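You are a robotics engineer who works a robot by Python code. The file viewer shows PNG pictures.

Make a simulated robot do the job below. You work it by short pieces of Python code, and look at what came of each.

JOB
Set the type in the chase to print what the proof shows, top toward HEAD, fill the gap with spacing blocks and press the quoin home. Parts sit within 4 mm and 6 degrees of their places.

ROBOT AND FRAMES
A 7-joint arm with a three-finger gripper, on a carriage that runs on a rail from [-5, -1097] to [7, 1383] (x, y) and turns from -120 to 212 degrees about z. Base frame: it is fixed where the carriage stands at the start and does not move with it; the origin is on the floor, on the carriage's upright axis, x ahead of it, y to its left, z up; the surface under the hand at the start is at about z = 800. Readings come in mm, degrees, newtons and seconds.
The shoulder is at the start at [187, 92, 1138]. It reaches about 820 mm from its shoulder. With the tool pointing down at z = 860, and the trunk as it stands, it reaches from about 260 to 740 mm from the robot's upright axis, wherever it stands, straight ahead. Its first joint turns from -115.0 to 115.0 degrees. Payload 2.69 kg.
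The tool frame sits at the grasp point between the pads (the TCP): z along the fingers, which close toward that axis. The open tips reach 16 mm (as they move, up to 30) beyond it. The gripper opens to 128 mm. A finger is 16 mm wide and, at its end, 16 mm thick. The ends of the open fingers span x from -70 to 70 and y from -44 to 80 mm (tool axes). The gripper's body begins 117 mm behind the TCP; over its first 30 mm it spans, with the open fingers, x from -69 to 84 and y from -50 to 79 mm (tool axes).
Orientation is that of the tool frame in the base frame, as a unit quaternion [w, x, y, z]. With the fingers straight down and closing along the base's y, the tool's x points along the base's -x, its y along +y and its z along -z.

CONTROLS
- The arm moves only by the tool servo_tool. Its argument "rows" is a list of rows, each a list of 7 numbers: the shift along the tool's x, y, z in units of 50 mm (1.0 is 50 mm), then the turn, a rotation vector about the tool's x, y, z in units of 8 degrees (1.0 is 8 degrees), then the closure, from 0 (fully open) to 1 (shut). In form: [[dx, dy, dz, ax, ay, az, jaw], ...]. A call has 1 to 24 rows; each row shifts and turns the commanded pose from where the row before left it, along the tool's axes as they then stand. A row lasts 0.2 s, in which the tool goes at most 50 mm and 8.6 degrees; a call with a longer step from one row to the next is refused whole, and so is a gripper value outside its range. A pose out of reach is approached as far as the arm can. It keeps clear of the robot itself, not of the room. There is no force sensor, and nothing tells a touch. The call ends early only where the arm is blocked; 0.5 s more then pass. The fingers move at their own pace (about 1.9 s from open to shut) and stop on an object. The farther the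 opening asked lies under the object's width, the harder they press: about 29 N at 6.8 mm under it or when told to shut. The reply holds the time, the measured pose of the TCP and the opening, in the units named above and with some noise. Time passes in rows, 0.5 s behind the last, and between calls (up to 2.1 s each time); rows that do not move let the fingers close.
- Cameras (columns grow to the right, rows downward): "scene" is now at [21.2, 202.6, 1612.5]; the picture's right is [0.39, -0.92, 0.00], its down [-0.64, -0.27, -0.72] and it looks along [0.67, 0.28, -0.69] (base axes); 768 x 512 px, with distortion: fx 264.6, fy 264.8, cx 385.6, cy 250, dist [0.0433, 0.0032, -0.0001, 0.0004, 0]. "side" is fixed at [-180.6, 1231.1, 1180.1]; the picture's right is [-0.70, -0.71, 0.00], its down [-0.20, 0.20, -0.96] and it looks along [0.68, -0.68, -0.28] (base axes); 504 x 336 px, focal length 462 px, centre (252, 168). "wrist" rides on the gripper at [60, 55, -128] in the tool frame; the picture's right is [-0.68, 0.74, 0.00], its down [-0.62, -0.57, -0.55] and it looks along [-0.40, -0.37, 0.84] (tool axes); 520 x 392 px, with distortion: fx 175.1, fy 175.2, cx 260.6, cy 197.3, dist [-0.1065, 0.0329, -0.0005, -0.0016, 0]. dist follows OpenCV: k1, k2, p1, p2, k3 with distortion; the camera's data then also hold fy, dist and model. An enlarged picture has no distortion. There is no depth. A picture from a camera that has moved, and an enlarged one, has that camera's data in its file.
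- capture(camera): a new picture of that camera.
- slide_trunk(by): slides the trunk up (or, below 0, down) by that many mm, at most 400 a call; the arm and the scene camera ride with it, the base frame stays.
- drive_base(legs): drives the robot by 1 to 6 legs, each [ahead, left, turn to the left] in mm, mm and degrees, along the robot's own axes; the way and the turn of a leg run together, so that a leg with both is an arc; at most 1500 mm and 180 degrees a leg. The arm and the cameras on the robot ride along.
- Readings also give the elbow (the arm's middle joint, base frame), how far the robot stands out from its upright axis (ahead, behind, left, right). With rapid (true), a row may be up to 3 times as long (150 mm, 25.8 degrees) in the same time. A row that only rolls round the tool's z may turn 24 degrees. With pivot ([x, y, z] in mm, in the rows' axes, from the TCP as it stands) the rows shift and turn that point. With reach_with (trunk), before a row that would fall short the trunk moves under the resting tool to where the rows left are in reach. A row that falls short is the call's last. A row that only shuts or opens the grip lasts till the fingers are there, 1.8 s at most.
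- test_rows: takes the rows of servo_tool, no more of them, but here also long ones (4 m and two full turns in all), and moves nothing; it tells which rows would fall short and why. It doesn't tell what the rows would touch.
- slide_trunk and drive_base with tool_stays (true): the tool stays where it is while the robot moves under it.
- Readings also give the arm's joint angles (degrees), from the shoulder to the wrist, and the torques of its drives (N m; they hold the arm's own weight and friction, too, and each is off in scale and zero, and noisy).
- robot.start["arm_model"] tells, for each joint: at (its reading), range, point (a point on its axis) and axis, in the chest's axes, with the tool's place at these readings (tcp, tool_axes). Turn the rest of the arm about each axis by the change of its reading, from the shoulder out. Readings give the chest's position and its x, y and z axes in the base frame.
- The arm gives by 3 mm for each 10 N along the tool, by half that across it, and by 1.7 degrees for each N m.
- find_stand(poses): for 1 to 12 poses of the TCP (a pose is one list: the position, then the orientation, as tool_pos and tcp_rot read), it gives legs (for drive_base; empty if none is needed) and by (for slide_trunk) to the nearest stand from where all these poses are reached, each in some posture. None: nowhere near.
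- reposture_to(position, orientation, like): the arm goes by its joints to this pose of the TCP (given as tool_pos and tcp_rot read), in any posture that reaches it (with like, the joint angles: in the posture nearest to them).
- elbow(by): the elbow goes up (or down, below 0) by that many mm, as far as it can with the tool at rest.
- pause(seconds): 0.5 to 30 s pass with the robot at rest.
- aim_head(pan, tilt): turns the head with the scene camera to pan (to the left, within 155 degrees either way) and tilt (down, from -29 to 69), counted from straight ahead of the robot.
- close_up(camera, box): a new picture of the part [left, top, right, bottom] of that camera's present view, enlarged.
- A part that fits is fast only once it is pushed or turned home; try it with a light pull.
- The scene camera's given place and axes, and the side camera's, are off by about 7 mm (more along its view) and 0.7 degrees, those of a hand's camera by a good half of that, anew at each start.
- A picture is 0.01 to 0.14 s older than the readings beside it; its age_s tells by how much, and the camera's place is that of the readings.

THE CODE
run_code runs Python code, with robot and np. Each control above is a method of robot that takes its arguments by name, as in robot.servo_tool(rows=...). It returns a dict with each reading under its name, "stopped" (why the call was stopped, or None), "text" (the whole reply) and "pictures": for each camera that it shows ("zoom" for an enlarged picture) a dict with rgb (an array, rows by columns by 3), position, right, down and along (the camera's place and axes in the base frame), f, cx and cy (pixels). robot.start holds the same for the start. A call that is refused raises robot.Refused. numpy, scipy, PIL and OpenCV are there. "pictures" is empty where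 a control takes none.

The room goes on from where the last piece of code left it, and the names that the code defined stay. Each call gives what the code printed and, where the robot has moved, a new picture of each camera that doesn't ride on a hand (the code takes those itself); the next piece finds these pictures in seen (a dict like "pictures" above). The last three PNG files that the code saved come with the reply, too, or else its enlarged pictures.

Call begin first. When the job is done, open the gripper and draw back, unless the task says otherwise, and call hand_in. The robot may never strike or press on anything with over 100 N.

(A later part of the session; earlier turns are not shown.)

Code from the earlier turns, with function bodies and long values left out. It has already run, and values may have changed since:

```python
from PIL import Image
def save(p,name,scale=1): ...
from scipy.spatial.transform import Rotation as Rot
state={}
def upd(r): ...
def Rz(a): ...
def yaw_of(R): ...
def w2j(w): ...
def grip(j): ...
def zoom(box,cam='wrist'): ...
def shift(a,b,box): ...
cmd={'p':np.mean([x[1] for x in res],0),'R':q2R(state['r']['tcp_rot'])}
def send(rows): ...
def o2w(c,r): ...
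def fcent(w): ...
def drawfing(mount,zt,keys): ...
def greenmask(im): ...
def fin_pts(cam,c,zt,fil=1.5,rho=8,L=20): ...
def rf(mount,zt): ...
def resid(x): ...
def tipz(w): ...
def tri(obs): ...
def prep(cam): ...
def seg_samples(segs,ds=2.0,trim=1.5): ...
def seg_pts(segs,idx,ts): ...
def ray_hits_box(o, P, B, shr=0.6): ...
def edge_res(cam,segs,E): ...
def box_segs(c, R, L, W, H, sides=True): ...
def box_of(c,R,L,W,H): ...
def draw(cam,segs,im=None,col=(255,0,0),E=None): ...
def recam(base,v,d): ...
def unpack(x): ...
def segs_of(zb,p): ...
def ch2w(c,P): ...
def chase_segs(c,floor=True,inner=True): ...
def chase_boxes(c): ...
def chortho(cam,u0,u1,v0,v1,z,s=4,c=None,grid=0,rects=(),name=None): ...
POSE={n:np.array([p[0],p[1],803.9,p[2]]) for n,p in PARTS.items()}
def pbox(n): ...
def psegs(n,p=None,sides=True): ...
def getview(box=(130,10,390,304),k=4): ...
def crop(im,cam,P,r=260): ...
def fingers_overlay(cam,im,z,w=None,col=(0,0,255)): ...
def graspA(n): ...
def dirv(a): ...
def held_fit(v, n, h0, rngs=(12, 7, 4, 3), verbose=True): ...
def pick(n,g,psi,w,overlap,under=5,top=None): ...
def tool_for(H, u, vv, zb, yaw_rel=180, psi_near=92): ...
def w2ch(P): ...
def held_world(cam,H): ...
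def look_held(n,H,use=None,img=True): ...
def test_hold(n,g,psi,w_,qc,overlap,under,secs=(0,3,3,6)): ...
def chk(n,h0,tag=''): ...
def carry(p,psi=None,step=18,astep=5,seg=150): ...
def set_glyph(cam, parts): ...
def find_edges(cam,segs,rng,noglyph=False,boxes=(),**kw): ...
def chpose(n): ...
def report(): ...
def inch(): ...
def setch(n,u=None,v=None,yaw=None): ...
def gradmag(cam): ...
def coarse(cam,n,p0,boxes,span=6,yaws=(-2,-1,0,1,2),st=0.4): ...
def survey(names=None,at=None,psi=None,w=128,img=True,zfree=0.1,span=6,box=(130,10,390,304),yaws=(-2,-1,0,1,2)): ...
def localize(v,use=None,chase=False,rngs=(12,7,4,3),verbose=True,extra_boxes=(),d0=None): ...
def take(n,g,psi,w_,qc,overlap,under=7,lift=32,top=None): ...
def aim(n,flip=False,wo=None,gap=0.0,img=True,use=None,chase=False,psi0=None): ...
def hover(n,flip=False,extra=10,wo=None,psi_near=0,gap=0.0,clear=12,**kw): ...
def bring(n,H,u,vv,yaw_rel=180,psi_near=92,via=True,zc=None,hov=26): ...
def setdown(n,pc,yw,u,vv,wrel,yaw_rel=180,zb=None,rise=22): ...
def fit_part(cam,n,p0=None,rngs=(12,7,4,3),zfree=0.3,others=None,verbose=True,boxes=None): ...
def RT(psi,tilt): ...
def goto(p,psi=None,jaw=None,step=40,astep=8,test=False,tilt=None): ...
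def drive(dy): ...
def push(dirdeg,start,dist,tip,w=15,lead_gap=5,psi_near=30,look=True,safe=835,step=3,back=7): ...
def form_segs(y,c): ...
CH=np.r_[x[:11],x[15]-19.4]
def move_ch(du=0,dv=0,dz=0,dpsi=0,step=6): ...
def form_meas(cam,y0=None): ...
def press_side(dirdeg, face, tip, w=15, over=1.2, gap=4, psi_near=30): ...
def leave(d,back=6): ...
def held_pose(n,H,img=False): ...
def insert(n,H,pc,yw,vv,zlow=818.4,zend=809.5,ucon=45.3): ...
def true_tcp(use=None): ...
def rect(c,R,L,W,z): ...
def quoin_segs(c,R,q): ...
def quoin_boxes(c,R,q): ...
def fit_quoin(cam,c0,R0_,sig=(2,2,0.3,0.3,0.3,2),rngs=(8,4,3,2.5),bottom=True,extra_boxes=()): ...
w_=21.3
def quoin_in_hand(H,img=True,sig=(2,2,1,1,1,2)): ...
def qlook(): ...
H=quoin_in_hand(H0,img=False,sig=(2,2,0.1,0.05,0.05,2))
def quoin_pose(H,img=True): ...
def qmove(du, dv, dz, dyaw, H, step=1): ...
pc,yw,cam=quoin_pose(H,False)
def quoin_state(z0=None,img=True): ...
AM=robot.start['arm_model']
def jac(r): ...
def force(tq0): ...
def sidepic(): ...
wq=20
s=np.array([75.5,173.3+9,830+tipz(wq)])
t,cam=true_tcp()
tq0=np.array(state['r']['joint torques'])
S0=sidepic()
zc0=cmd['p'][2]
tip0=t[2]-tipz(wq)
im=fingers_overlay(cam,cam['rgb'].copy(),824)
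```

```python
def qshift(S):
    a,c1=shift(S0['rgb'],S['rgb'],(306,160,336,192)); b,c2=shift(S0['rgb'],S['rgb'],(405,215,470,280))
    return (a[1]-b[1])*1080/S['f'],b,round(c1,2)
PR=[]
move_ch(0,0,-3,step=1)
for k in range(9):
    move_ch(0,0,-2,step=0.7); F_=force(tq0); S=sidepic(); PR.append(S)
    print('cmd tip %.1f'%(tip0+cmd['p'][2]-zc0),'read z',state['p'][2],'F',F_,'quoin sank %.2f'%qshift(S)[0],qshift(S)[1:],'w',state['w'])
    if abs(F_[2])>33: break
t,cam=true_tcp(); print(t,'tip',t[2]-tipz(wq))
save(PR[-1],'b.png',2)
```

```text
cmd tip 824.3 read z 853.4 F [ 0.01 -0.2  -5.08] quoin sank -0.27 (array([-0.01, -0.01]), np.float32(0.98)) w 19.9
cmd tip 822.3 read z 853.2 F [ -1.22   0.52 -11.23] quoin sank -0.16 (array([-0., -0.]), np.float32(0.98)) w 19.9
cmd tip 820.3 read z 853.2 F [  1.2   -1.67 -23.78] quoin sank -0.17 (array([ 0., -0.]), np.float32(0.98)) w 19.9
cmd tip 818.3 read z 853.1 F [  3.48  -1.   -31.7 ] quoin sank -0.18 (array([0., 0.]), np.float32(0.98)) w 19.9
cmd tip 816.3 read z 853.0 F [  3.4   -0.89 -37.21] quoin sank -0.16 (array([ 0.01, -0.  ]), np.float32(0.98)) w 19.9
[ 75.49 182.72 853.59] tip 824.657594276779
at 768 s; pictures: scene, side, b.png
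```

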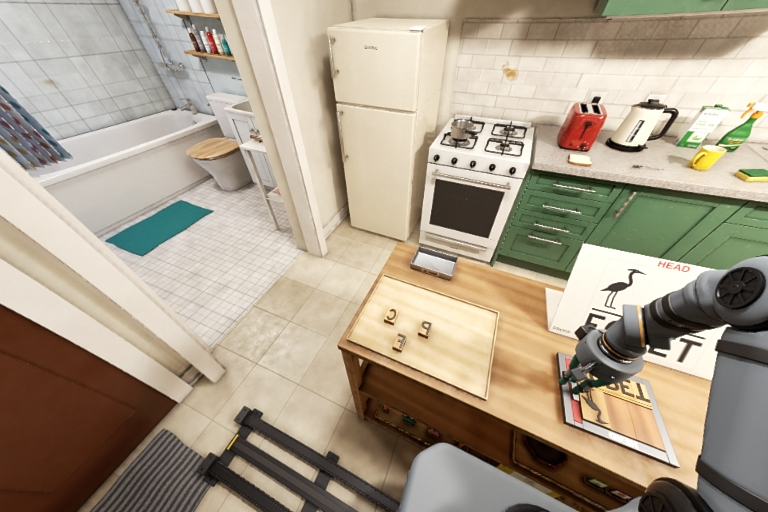

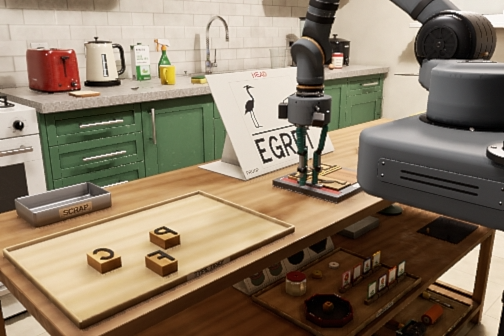

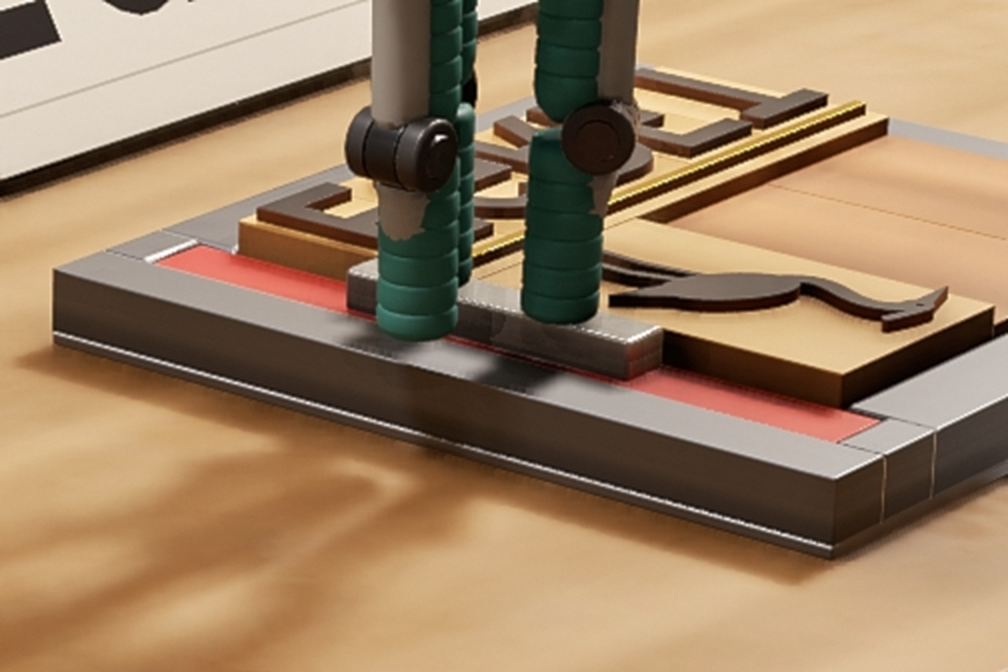

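```python
upd(robot.pause(seconds=1.5))
move_ch(0,0,10,step=1); move_ch(0,0,14,step=4)
w_=2*(43/np.cos(np.pi/6)-8); print(w_)
s=np.array([75.5,173.3+(w_/2+8)/2,833+tipz(w_)])
goto(ch2w(CH,[s[0],s[1],872]),2.9,jaw=w2j(w_+7),step=10); goto(ch2w(CH,s),step=5)
t,cam=true_tcp(); print(t); move_ch(s[0]-t[0],s[1]-t[1],828+tipz(w_+7)-t[2],2.9-yaw_of(cam['tR']),step=1)
t,cam=true_tcp(); print(t,s,'tip',t[2]-tipz(w_+7))
im=fingers_overlay(cam,cam['rgb'].copy(),824); Image.fromarray(im[300:1150,150:1200]).save('a.png'); save(sidepic(),'b.png',2)
```

```text
83.30424630061563
[ 73.59 199.04 861.07]
[ 75.19 198.15 853.05] [ 75.5  198.13 860.14] tip 826.9733480609392
at 777 s; pictures: scene, side, a.png, b.png
```

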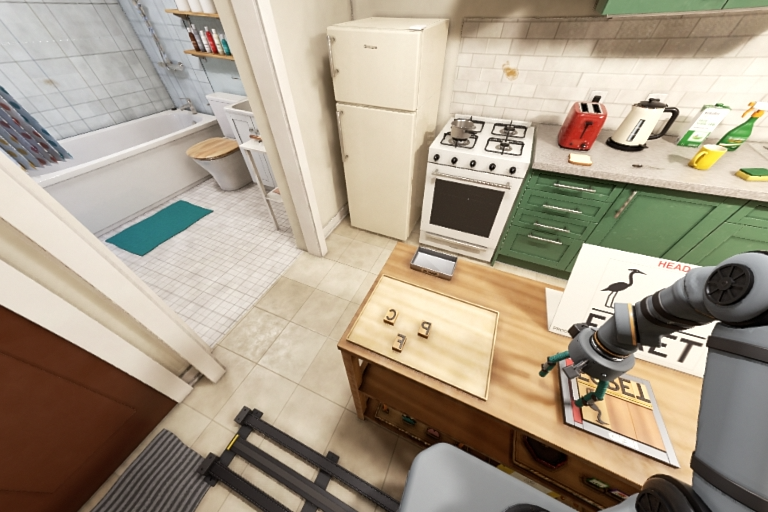

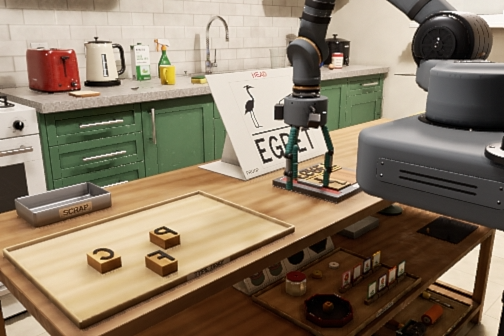

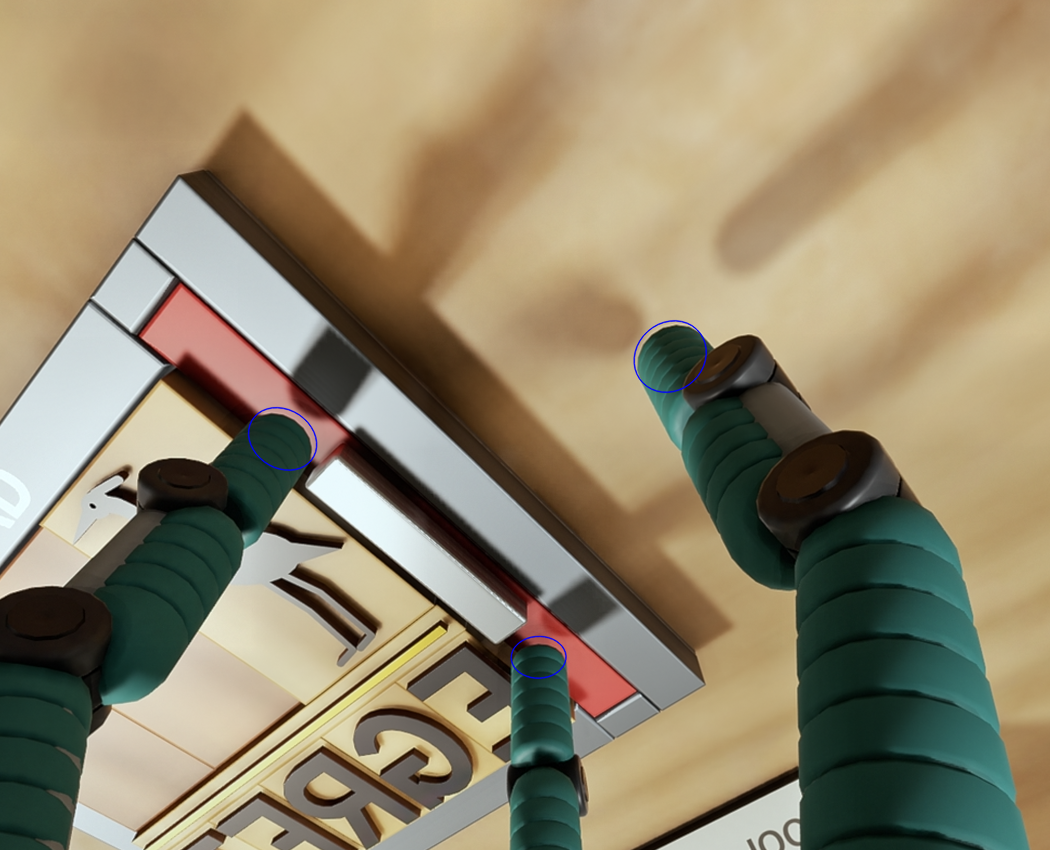

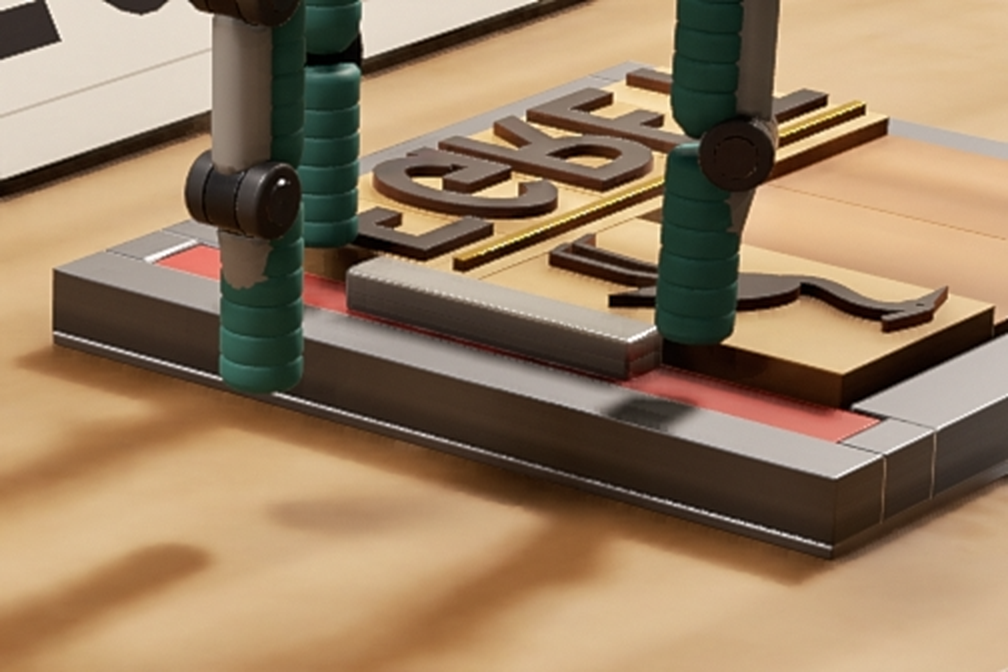

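```python
move_ch(0.2,0.5,845.5-t[2],step=1); t,cam=true_tcp(); print(t,state['r']['joint torques'])
tq0=np.array(state['r']['joint torques'])
grip(w2j(w_-5)); send([[0,0,0,0,0,0,state['jaw']]]); print('w',state['w'],force(tq0)); S1=sidepic()
def qsh(Sa,Sb):
    a,c1=shift(Sa['rgb'],Sb['rgb'],(250,143,300,180)); return round(float(a[1]*1080/Sb['f']),2),round(float(c1),2)
for k in range(4):
    move_ch(0,0,0.9,step=0.3); F_=force(tq0); S=sidepic(); print('read z',state['p'][2],'F',F_,'rib moved down',qsh(S1,S),'w',state['w'])
    if F_[2]>6 or qsh(S1,S)[0]<-1.5: break
pulled=0.9*(k+1)
t,cam=true_tcp(); print(t)
Image.fromarray(np.vstack([S1['rgb'][80:260],S['rgb'][80:260]])).resize((1260,900),Image.LANCZOS).save('b.png')
```

```text
[ 75.01 199.22 846.4 ] [0.37, -0.33, -18.52, -2.02, 0.11, -0.03, 0.01]
w 82.5 [ 0.28  0.36 -0.25]
read z 847.1 F [-0.61  0.24  7.12] rib moved down (-0.0, 1.0) w 82.5
[ 75.23 198.81 846.15]
at 785 s; pictures: scene, side, b.png
```

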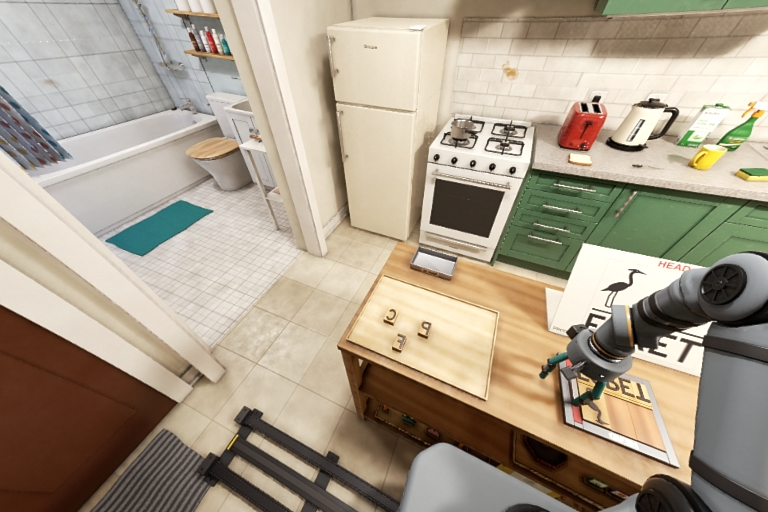

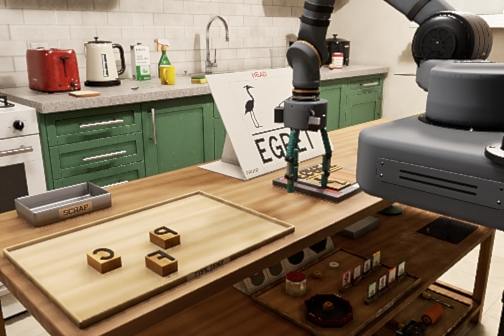

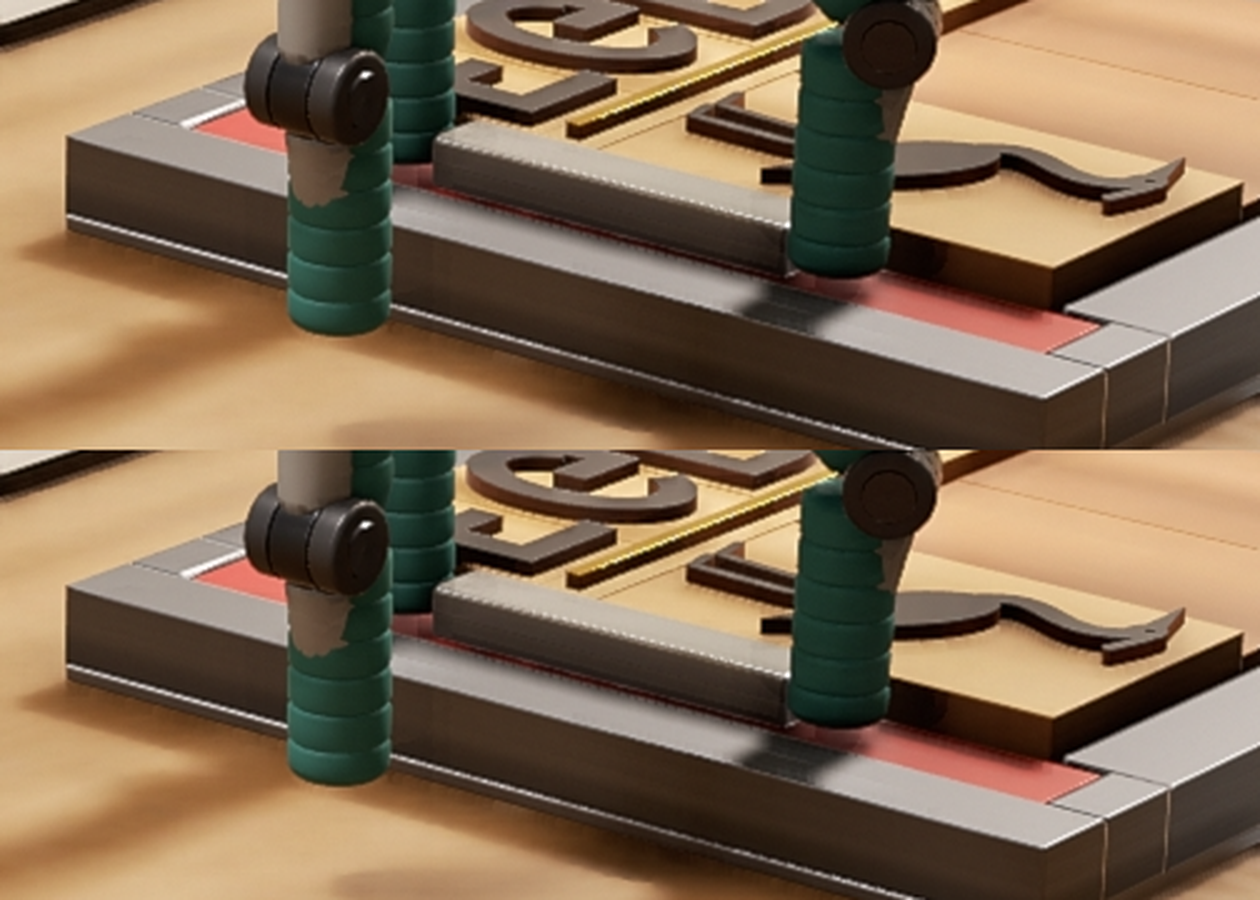

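```python
print('pulled',pulled,'w_',w_)
move_ch(0,0,-pulled,step=0.3)
grip(w2j(w_+7))
print(true_tcp())
move_ch(0,0,25,step=3)
print(true_tcp(), w2ch(CH,true_tcp()) if True else None)
```

```text
[ 0.5 ,  0.87],
       [ 0.5 ,  0.87],
       [ 0.5 ,  0.87],
       [ 0.5 ,  0.87],
       [ 0.5 ,  0.87],
       [ 0.5 ,  0.87],
       [ 0.5 ,  0.87],
       [ 0.5 ,  0.87],
       [ 0.5 ,  0.87],
       [ 0.5 ,  0.87],
       [ 0.5 ,  0.87],
       [ 0.5 ,  0.87],
       [ 0.5 ,  0.87],
       [ 0.5 ,  0.87],
       [ 0.5 ,  0.87],
       [ 0.5 ,  0.87],
       [ 0.5 ,  0.87],
       [ 0.5 ,  0.87],
       [ 0.5 ,  0.87],
       [ 0.5 ,  0.87],
       [ 0.5 ,  0.87],
       [ 0.5 ,  0.87],
       [ 0.5 ,  0.87],
       [ 0.5 ,  0.87],
       [ 0.5 ,  0.87],
       [ 0.5 ,  0.87],
       [ 0.5 ,  0.87],
       [ 0.5 ,  0.87],
       [ 0.5 ,  0.87],
       [ 0.5 ,  0.87],
       [ 0.5 ,  0.87],
       [ 0.5 ,  0.87],
       [ 0.5 ,  0.87],
       [ 0.5 ,  0.87],
       [ 0.5 ,  0.87],
       [ 0.5 ,  0.87],
       [ 0.5 ,  0.87],
       [ 0.69, -0.73],
       [ 0.69, -0.73],
       [ 0.69, -0.73],
       [ 0.69, -0.73],
       [ 0.69, -0.73],
       [ 0.69, -0.73],
       [ 0.69, -0.73],
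       [ 0.69, -0.73],
       [ 0.69, -0.73],
       [ 0.69, -0.73],
       [ 0.69, -0.73],
       [ 0.69, -0.73],
       [ 0.69, -0.73],
       [ 0.69, -0.73],
       [ 0.69, -0.73],
       [ 0.69, -0.73],
       [ 0.69, -0.73],
       [ 0.69, -0.73],
       [ 0.69, -0.73],
       [ 0.69, -0.73],
       [ 0.69, -0.73],
       [ 0.69, -0.73],
       [ 0.69, -0.73],
       [ 0.69, -0.73],
       [ 0.69, -0.73],
       [ 0.69, -0.73],
       [ 0.69, -0.73],
       [ 0.69, -0.73],
       [ 0.69, -0.73],
       [ 0.69, -0.73],
       [ 0.69, -0.73],
       [ 0.69, -0.73],
       [ 0.69, -0.73],
       [ 0.69, -0.73],
       [ 0.69, -0.73],
       [ 0.69, -0.73],
       [ 0.69, -0.73],
       [ 0.69, -0.73],
       [ 0.69, -0.73],
       [ 0.69, -0.73],
       [ 0.69, -0.73],
       [ 0.69, -0.73],
       [ 0.69, -0.73],
       [ 0.69, -0.73],
       [ 0.69, -0.73],
       [ 0.69, -0.73],
       [ 0.69, -0.73],
       [ 0.69, -0.73],
       [ 0.69, -0.73],
       [ 0.69, -0.73],
       [ 0.69, -0.73],
       [ 0.69, -0.73],
       [ 0.69, -0.73],
       [ 0.69, -0.73],
       [ 0.69, -0.73],
       [ 0.69, -0.73],
       [ 0.69, -0.73],
       [ 0.69, -0.73],
       [ 0.69, -0.73],
       [ 0.69, -0.73],
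       [ 0.69, -0.73],
       [ 0.69, -0.73],
       [ 0.69, -0.73],
       [ 0.69, -0.73],
       [ 0.69, -0.73],
       [ 0.69, -0.73],
       [ 0.69, -0.73],
       [ 0.69, -0.73],
       [ 0.69, -0.73],
       [ 0.69, -0.73],
       [ 0.69, -0.73],
       [ 0.69, -0.73],
       [ 0.69, -0.73],
       [ 0.69, -0.73],
       [ 0.69, -0.73],
       [ 0.69, -0.73],
       [ 0.69, -0.73],
       [ 0.69, -0.73],
       [ 0.69, -0.73],
       [ 0.69, -0.73],
       [ 0.69, -0.73],
       [ 0.69, -0.73],
       [ 0.69, -0.73],
       [ 0.69, -0.73],
       [ 0.69, -0.73],
       [ 0.69, -0.73],
       [ 0.69, -0.73],
       [ 0.69, -0.73],
       [ 0.69, -0.73],
       [ 0.69, -0.73],
       [ 0.69, -0.73],
       [ 0.69, -0.73],
       [ 0.69, -0.73],
       [ 0.69, -0.73],
       [-0.81, -0.58],
       [-0.81, -0.58],
       [-0.81, -0.58],
       [-0.81, -0.58],
       [-0.81, -0.58],
       [-0.81, -0.58],
       [-0.81, -0.58],
       [-0.81, -0.58],
       [-0.81, -0.58],
       [-0.81, -0.58],
       [-0.81, -0.58],
       [-0.81, -0.58],
       [-0.81, -0.58],
       [-0.81, -0.58],
       [-0.81, -0.58],
       [-0.81, -0.58],
       [-0.81, -0.58],
       [-0.81, -0.58],
       [-0.81, -0.58],
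       [-0.81, -0.58],
       [-0.81, -0.58],
       [-0.81, -0.58],
       [-0.81, -0.58],
       [-0.81, -0.58],
       [-0.81, -0.58],
       [-0.81, -0.58],
       [-0.81, -0.58],
       [-0.81, -0.58],
       [-0.81, -0.58],
       [-0.81, -0.58],
       [-0.81, -0.58],
       [-0.81, -0.58],
       [-0.81, -0.58],
       [-0.81, -0.58],
       [-0.81, -0.58],
       [-0.81, -0.58],
       [-0.81, -0.58],
       [-0.81, -0.58],
       [-0.81, -0.58],
       [-0.81, -0.58],
       [-0.81, -0.58],
       [-0.81, -0.58],
       [-0.81, -0.58],
       [-0.81, -0.58],
       [-0.81, -0.58],
       [-0.81, -0.58],
       [-0.81, -0.58],
       [-0.81, -0.58],
       [-0.81, -0.58],
       [-0.81, -0.58],
       [-0.81, -0.58],
       [-0.81, -0.58],
       [-0.81, -0.58],
       [-0.81, -0.58],
       [-0.81, -0.58],
       [-0.81, -0.58],
       [-0.81, -0.58],
       [-0.81, -0.58],
       [-0.81, -0.58],
       [-0.81, -0.58],
       [-0.81, -0.58],
       [-0.81, -0.58],
       [-0.81, -0.58],
       [-0.81, -0.58],
       [-0.81, -0.58],
       [-0.81, -0.58],
       [-0.81, -0.58],
       [-0.81, -0.58],
       [-0.81, -0.58],
       [-0.81, -0.58],
       [-0.81, -0.58],
       [-0.81, -0.58],
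       [ 0.51,  0.86],
       [ 0.51,  0.86],
       [ 0.51,  0.86],
       [ 0.51,  0.86],
       [ 0.51,  0.86],
       [ 0.51,  0.86],
       [ 0.51,  0.86],
       [ 0.66, -0.75],
       [ 0.66, -0.75],
       [ 0.66, -0.75],
       [ 0.66, -0.75],
       [ 0.66, -0.75],
       [ 0.66, -0.75],
       [ 0.66, -0.75],
       [ 0.66, -0.75],
       [ 0.66, -0.75],
       [ 0.66, -0.75],
       [ 0.66, -0.75],
       [ 0.66, -0.75],
       [ 0.66, -0.75],
       [ 0.66, -0.75],
       [ 0.66, -0.75],
       [ 0.66, -0.75],
       [ 0.66, -0.75],
       [ 0.66, -0.75],
       [ 0.66, -0.75],
       [ 0.66, -0.75],
       [ 0.66, -0.75],
       [ 0.66, -0.75],
       [ 0.66, -0.75],
       [ 0.66, -0.75],
       [ 0.66, -0.75],
       [ 0.66, -0.75],
       [ 0.66, -0.75],
       [ 0.66, -0.75],
       [ 0.66, -0.75],
       [ 0.66, -0.75],
       [ 0.66, -0.75],
       [ 0.66, -0.75],
       [ 0.66, -0.75],
       [ 0.66, -0.75],
       [ 0.66, -0.75],
       [ 0.66, -0.75],
       [ 0.66, -0.75],
       [ 0.66, -0.75],
       [ 0.66, -0.75],
       [ 0.66, -0.75],
       [ 0.66, -0.75],
       [ 0.66, -0.75],
       [ 0.66, -0.75],
       [ 0.66, -0.75],
       [ 0.66, -0.75],
       [ 0.66, -0.75],
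       [ 0.66, -0.75],
       [ 0.66, -0.75],
       [ 0.66, -0.75],
       [ 0.66, -0.75],
       [ 0.66, -0.75],
       [ 0.66, -0.75],
       [ 0.66, -0.75],
       [ 0.66, -0.75],
       [ 0.66, -0.75],
       [ 0.66, -0.75],
       [ 0.66, -0.75],
       [ 0.66, -0.75],
       [ 0.66, -0.75],
       [ 0.66, -0.75],
       [ 0.66, -0.75],
       [ 0.66, -0.75],
       [ 0.66, -0.75],
       [ 0.66, -0.75],
       [ 0.66, -0.75],
       [ 0.66, -0.75],
       [ 0.66, -0.75],
       [ 0.66, -0.75],
       [ 0.66, -0.75],
       [ 0.66, -0.75],
       [ 0.66, -0.75],
       [ 0.66, -0.75],
       [ 0.66, -0.75],
       [ 0.66, -0.75],
       [ 0.66, -0.75],
       [ 0.66, -0.75],
       [ 0.66, -0.75],
       [ 0.66, -0.75],
       [ 0.66, -0.75],
       [ 0.66, -0.75],
       [ 0.66, -0.75],
       [ 0.66, -0.75],
       [ 0.66, -0.75],
       [-0.79, -0.61],
       [-0.79, -0.61],
       [-0.79, -0.61],
       [-0.79, -0.61],
       [-0.79, -0.61],
       [-0.79, -0.61],
       [-0.79, -0.61],
       [-0.63,  0.77],
       [-0.63,  0.77],
       [-0.63,  0.77],
       [-0.77, -0.64],
       [-0.77, -0.64],
       [-0.77, -0.64],
       [-0.77, -0.64],
       [-0.77, -0.64],
       [-0.77, -0.64],
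       [-0.77, -0.64],
       [-0.77, -0.64],
       [-0.77, -0.64],
       [-0.77, -0.64],
       [-0.77, -0.64],
       [-0.77, -0.64],
       [-0.77, -0.64],
       [-0.77, -0.64],
       [-0.77, -0.64],
       [-0.77, -0.64],
       [-0.77, -0.64],
       [-0.77, -0.64],
       [-0.77, -0.64],
       [-0.77, -0.64],
       [-0.77, -0.64],
       [-0.77, -0.64],
       [-0.77, -0.64],
       [-0.77, -0.64],
       [-0.77, -0.64],
       [-0.77, -0.64],
       [-0.77, -0.64],
       [-0.77, -0.64],
       [-0.77, -0.64],
       [-0.77, -0.64],
       [-0.77, -0.64],
       [-0.77, -0.64]])))], 'd': array([-0.85, -0.89, -0.52,  0.16, -0.07,  0.13])})
Traceback (most recent call last):
  File "code103", line 6, in <module>
    print(true_tcp(), w2ch(CH,true_tcp()) if True else None)
                      ~~~~^^^^^^^^^^^^^^^
TypeError: w2ch() takes 1 positional argument but 2 were given
at 788 s; pictures: scene, side, 2795_zoom.png, 2796_zoom.png, 2797_zoom.png
```

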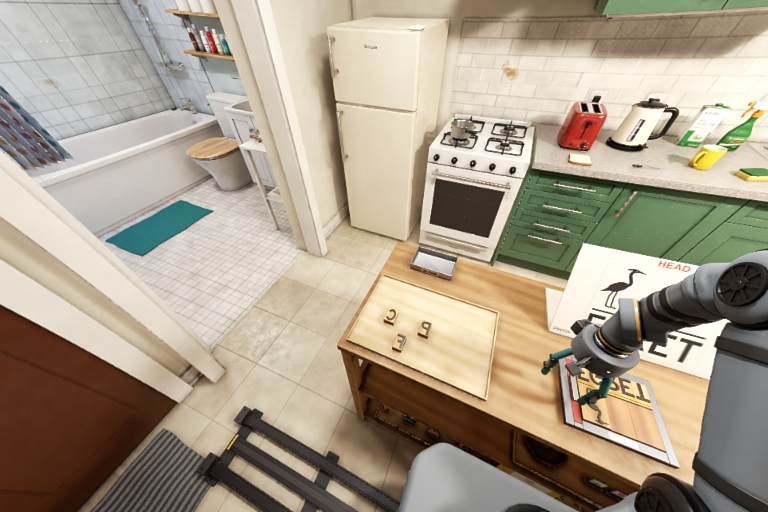

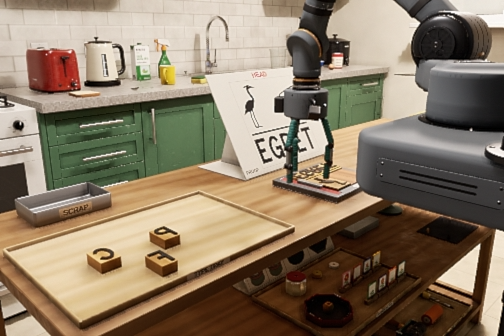

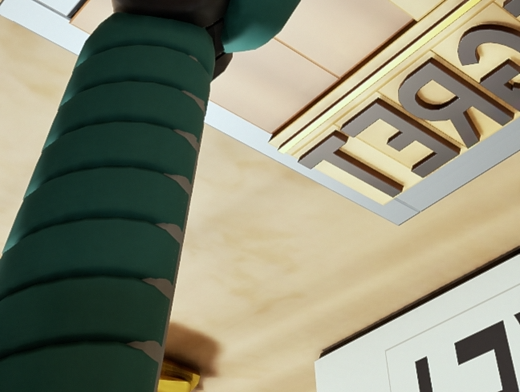

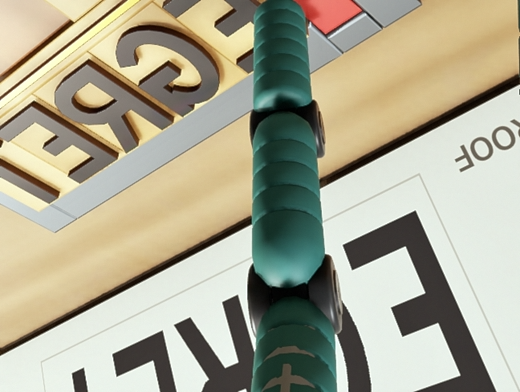

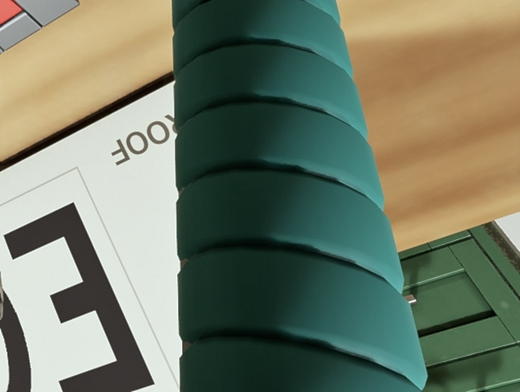

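```python
print(state['w'], w2ch(state['p']))
move_ch(0,0,30,step=10)
print(CH, {k:np.round(v,1) for k,v in POSE.items()})
```

```text
90.5 [ 76.71 200.82 871.5 ]
[407.32 199.06   2.89 151.15 162.58  18.65   9.18  20.13  16.39  17.06 815.62 801.84] {'bird': array([445.6, 334.4, 801.8, 182.9]), 'spA': array([448.4, 279.7, 801.8, 182.9]), 'spB': array([451. , 228. , 801.8, 182.9]), 'rule': array([497.8, 285.5, 801.8, 272.9]), 'quoin': array([474. , 374.5, 802.5,   2.9]), 'E1': array([530.8, 253. , 801.8, 182.9]), 'T': array([532.4, 222. , 801.8, 182.9]), 'C': array([480.8, 915.8, 803.9,  -0.2]), 'P': array([480.3, 795.8, 803.9,  -0.2]), 'F': array([403.5, 856.1, 803.9,  -0.3]), 'E2': array([525.8, 352.3, 801.8, 182.9]), 'G': array([527.4, 319.9, 801.8, 182.9]), 'R': array([529.2, 285. , 801.8, 182.9])}
at 790 s; pictures: scene, side
```

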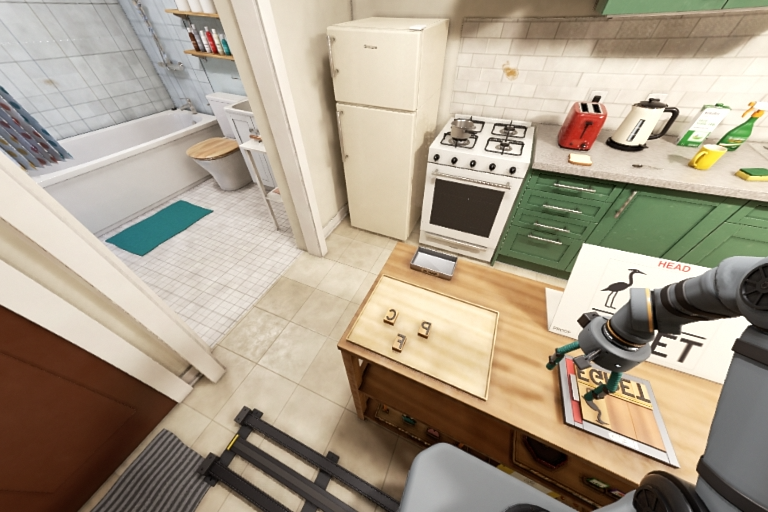

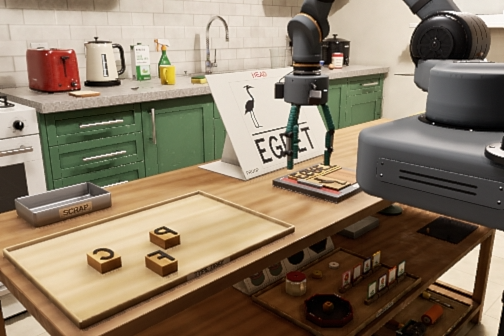

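```python
cam=survey(at=(75,85,900),psi=45,names=['E2','G','R','E1','T','rule','bird','spA','spB','quoin'],span=1.6,yaws=(-1,0,1))
_=chortho(cam,-25,175,-25,215,820,s=4,name='b.png')
```

```text
loc d [-0.38  0.76  0.42  0.1   0.    0.2 ] n 548 inl 0.87 tcp [ 72.76  86.7  901.14] vs cmd [-2.33  1.58  1.14] yaw 45.45
   E2 u 126.39 v 147.30 z 801.78 yaw 180.02 n 124
   G u 126.33 v 114.74 z 801.88 yaw 179.91 n 185
   R u 126.32 v 79.50 z 801.84 yaw 180.09 n 191
   E1 u 126.17 v 47.47 z 801.85 yaw 178.80 n 149
   T u 126.31 v 16.44 z 801.81 yaw 179.86 n 90
   rule u 94.94 v 81.88 z 801.89 yaw 269.91 n 340
   bird u 45.75 v 133.23 z 801.93 yaw 180.06 n 350
   spA u 44.99 v 77.95 z 801.83 yaw 179.85 n 339
   spB u 45.12 v 27.17 z 801.84 yaw 179.95 n 333
   quoin u 75.13 v 172.62 z 801.97 yaw 0.53 n 260
at 792 s; pictures: scene, side, a.png, b.png
```

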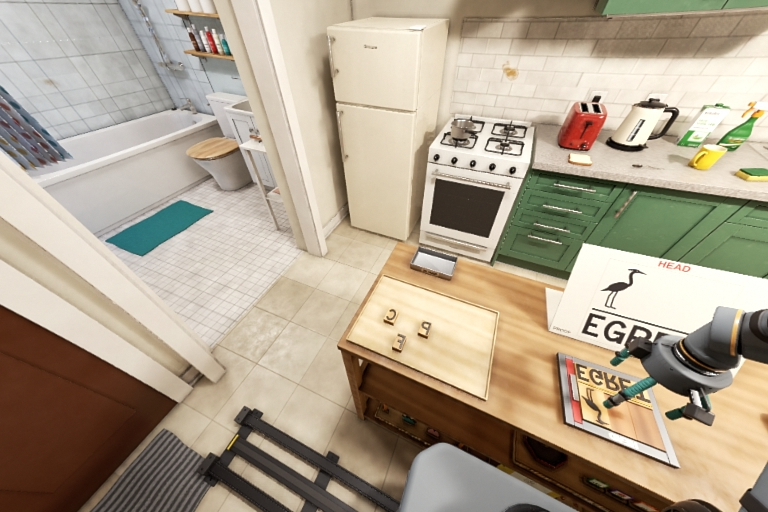

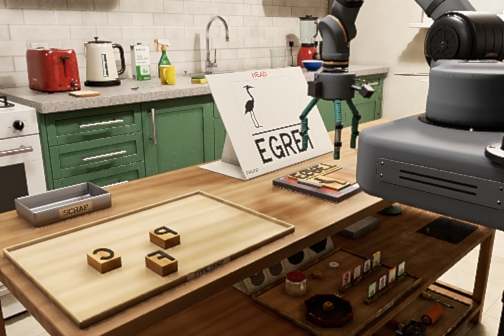

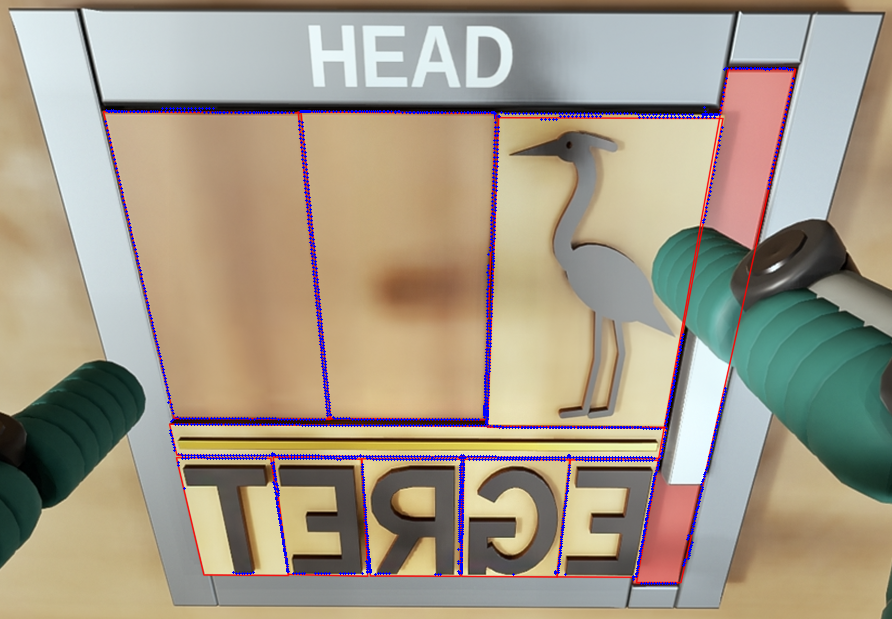

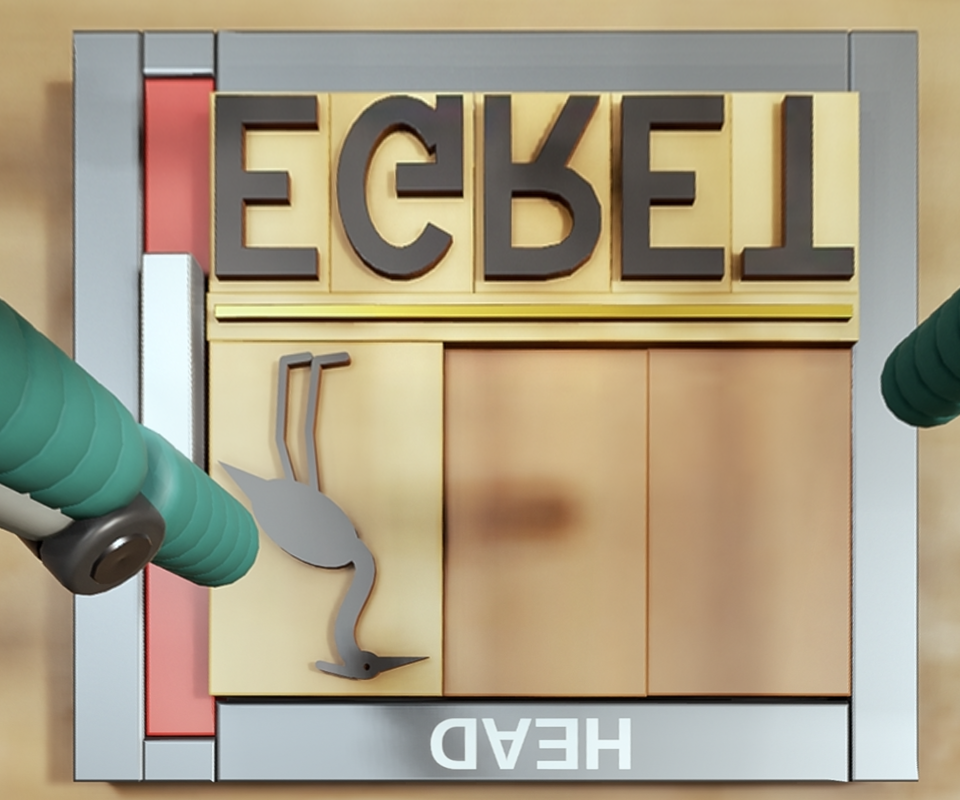

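```python
for zf in (3,):
    p,E=fit_part(cam,'quoin',POSE['quoin'].copy(),zfree=zf,rngs=(3,2.5),verbose=False); print('quoin free z',p,len(E[0]))
cam2=survey(at=(75,120,900),psi=135,names=['quoin','bird','E2','G','R','E1','T','rule'],span=1.6,yaws=(-1,0,1),zfree=3)
```

```text
quoin free z [473.63 374.98 802.67   3.42] 273
loc d [ 0.14 -0.76 -1.06  0.08  0.06  0.09] n 574 inl 0.94 tcp [ 73.91 122.92 900.14] vs cmd [-1.24  2.86  0.14] yaw 135.34
   quoin u 75.75 v 172.03 z 802.47 yaw 359.50 n 142
   bird u 45.14 v 132.82 z 803.31 yaw 179.81 n 266
   E2 u 126.91 v 147.15 z 800.67 yaw 180.07 n 141
   G u 126.73 v 114.10 z 801.11 yaw 179.91 n 177
   R u 125.22 v 79.24 z 804.38 yaw 179.96 n 171
   E1 u 126.56 v 47.24 z 801.22 yaw 179.96 n 210
   T u 126.75 v 16.58 z 800.31 yaw 179.95 n 219
   rule u 95.58 v 81.37 z 799.38 yaw 269.88 n 352
at 795 s; pictures: scene, side, a.png
```

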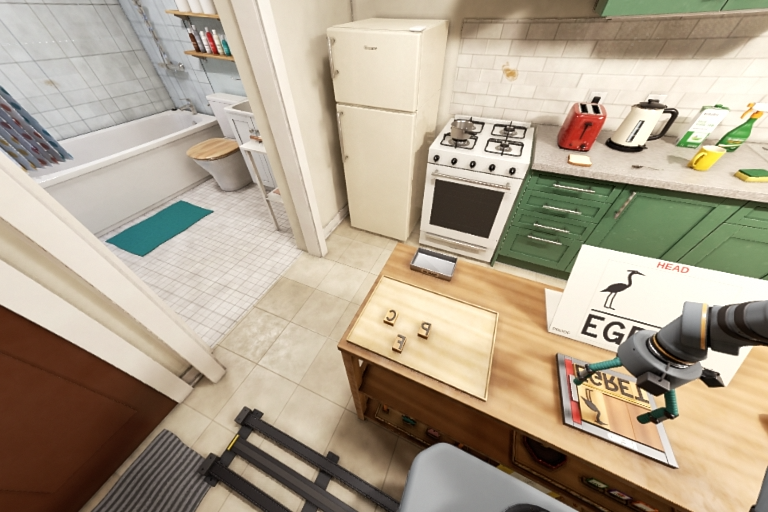

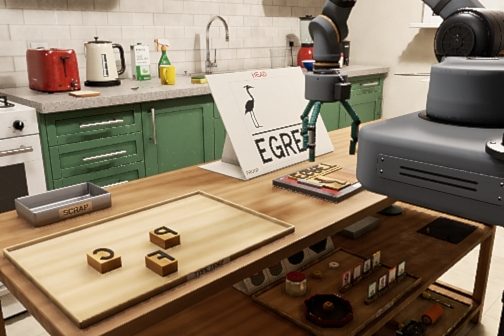

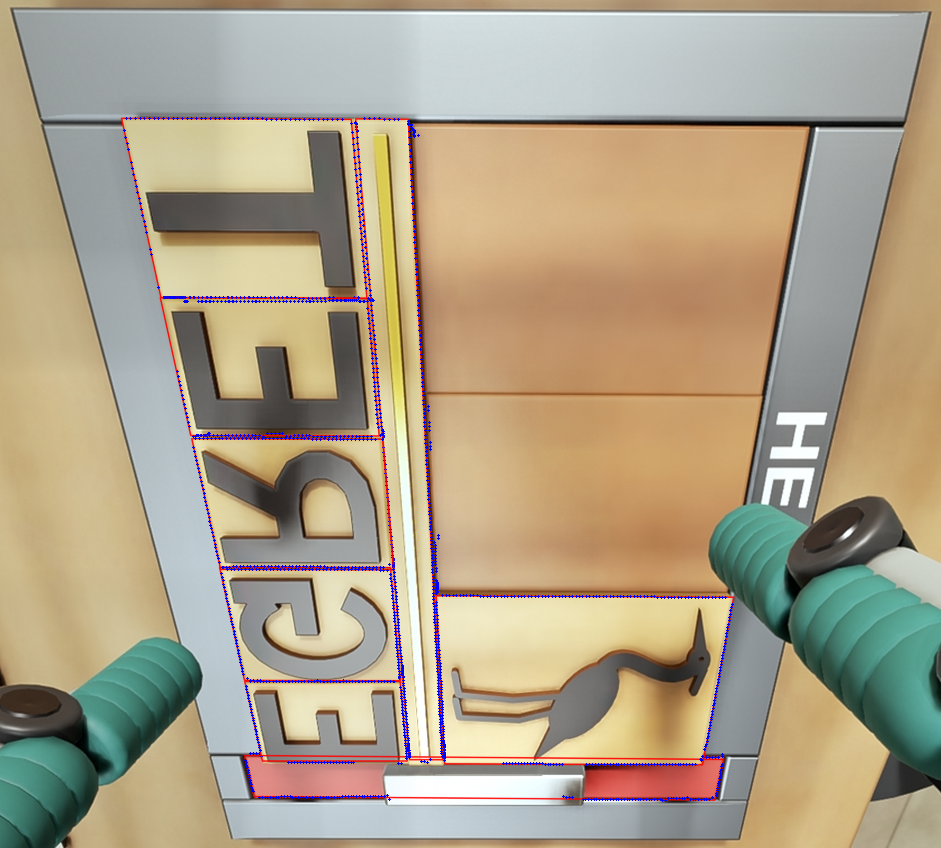

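```python
goto(cmd['p']+np.array([0,0,80.]),cmd['psi'],jaw=0,step=25)
goto([440,540,1020],0,jaw=0,step=30)
robot.pause(seconds=2)
r=robot.close_up(camera='scene',box=[530,230,768,480]); Image.fromarray(r['pictures']['zoom']['rgb']).save('a.png')
r=robot.close_up(camera='side',box=[200,60,380,210]); Image.fromarray(r['pictures']['zoom']['rgb']).save('b.png')
print(state['p'],state['w'])
```

```text
[ 439.2  540.1 1021.6] 128.0
at 802 s; pictures: scene, side, a.png, b.png
```

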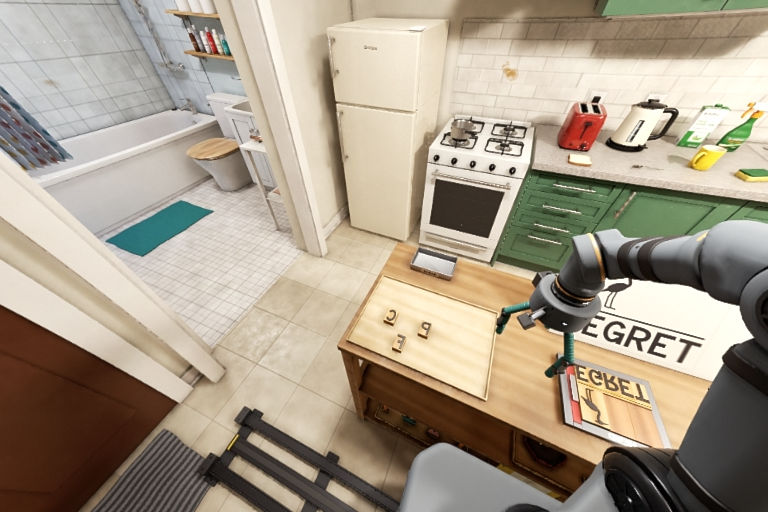

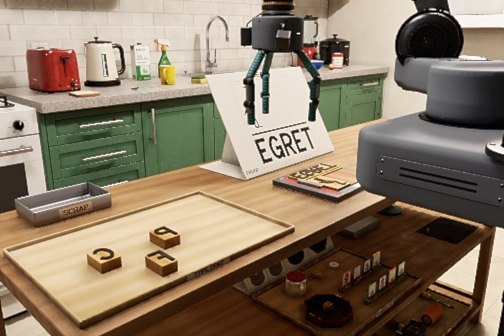

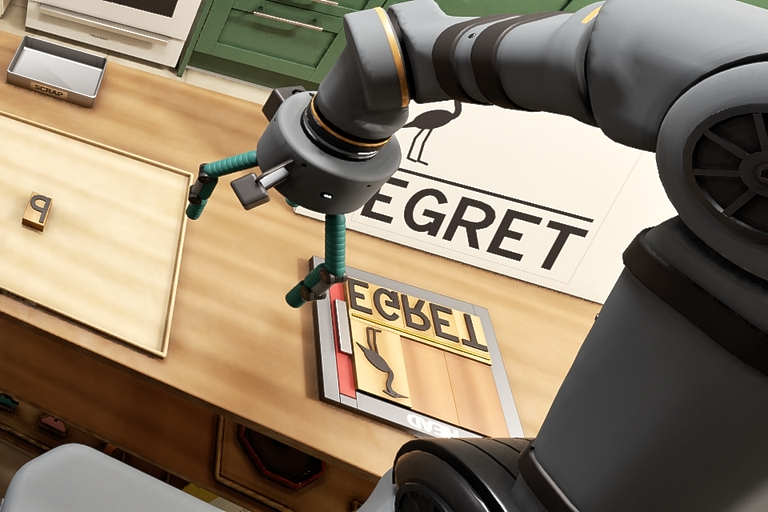

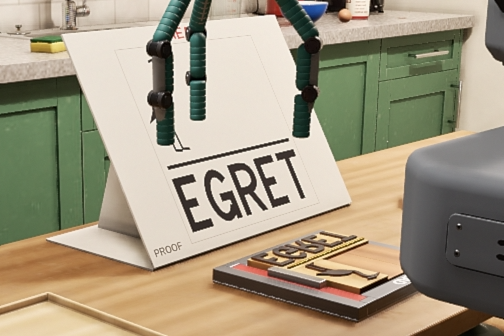

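Request:
hand_in()

```text
Handed in.
```

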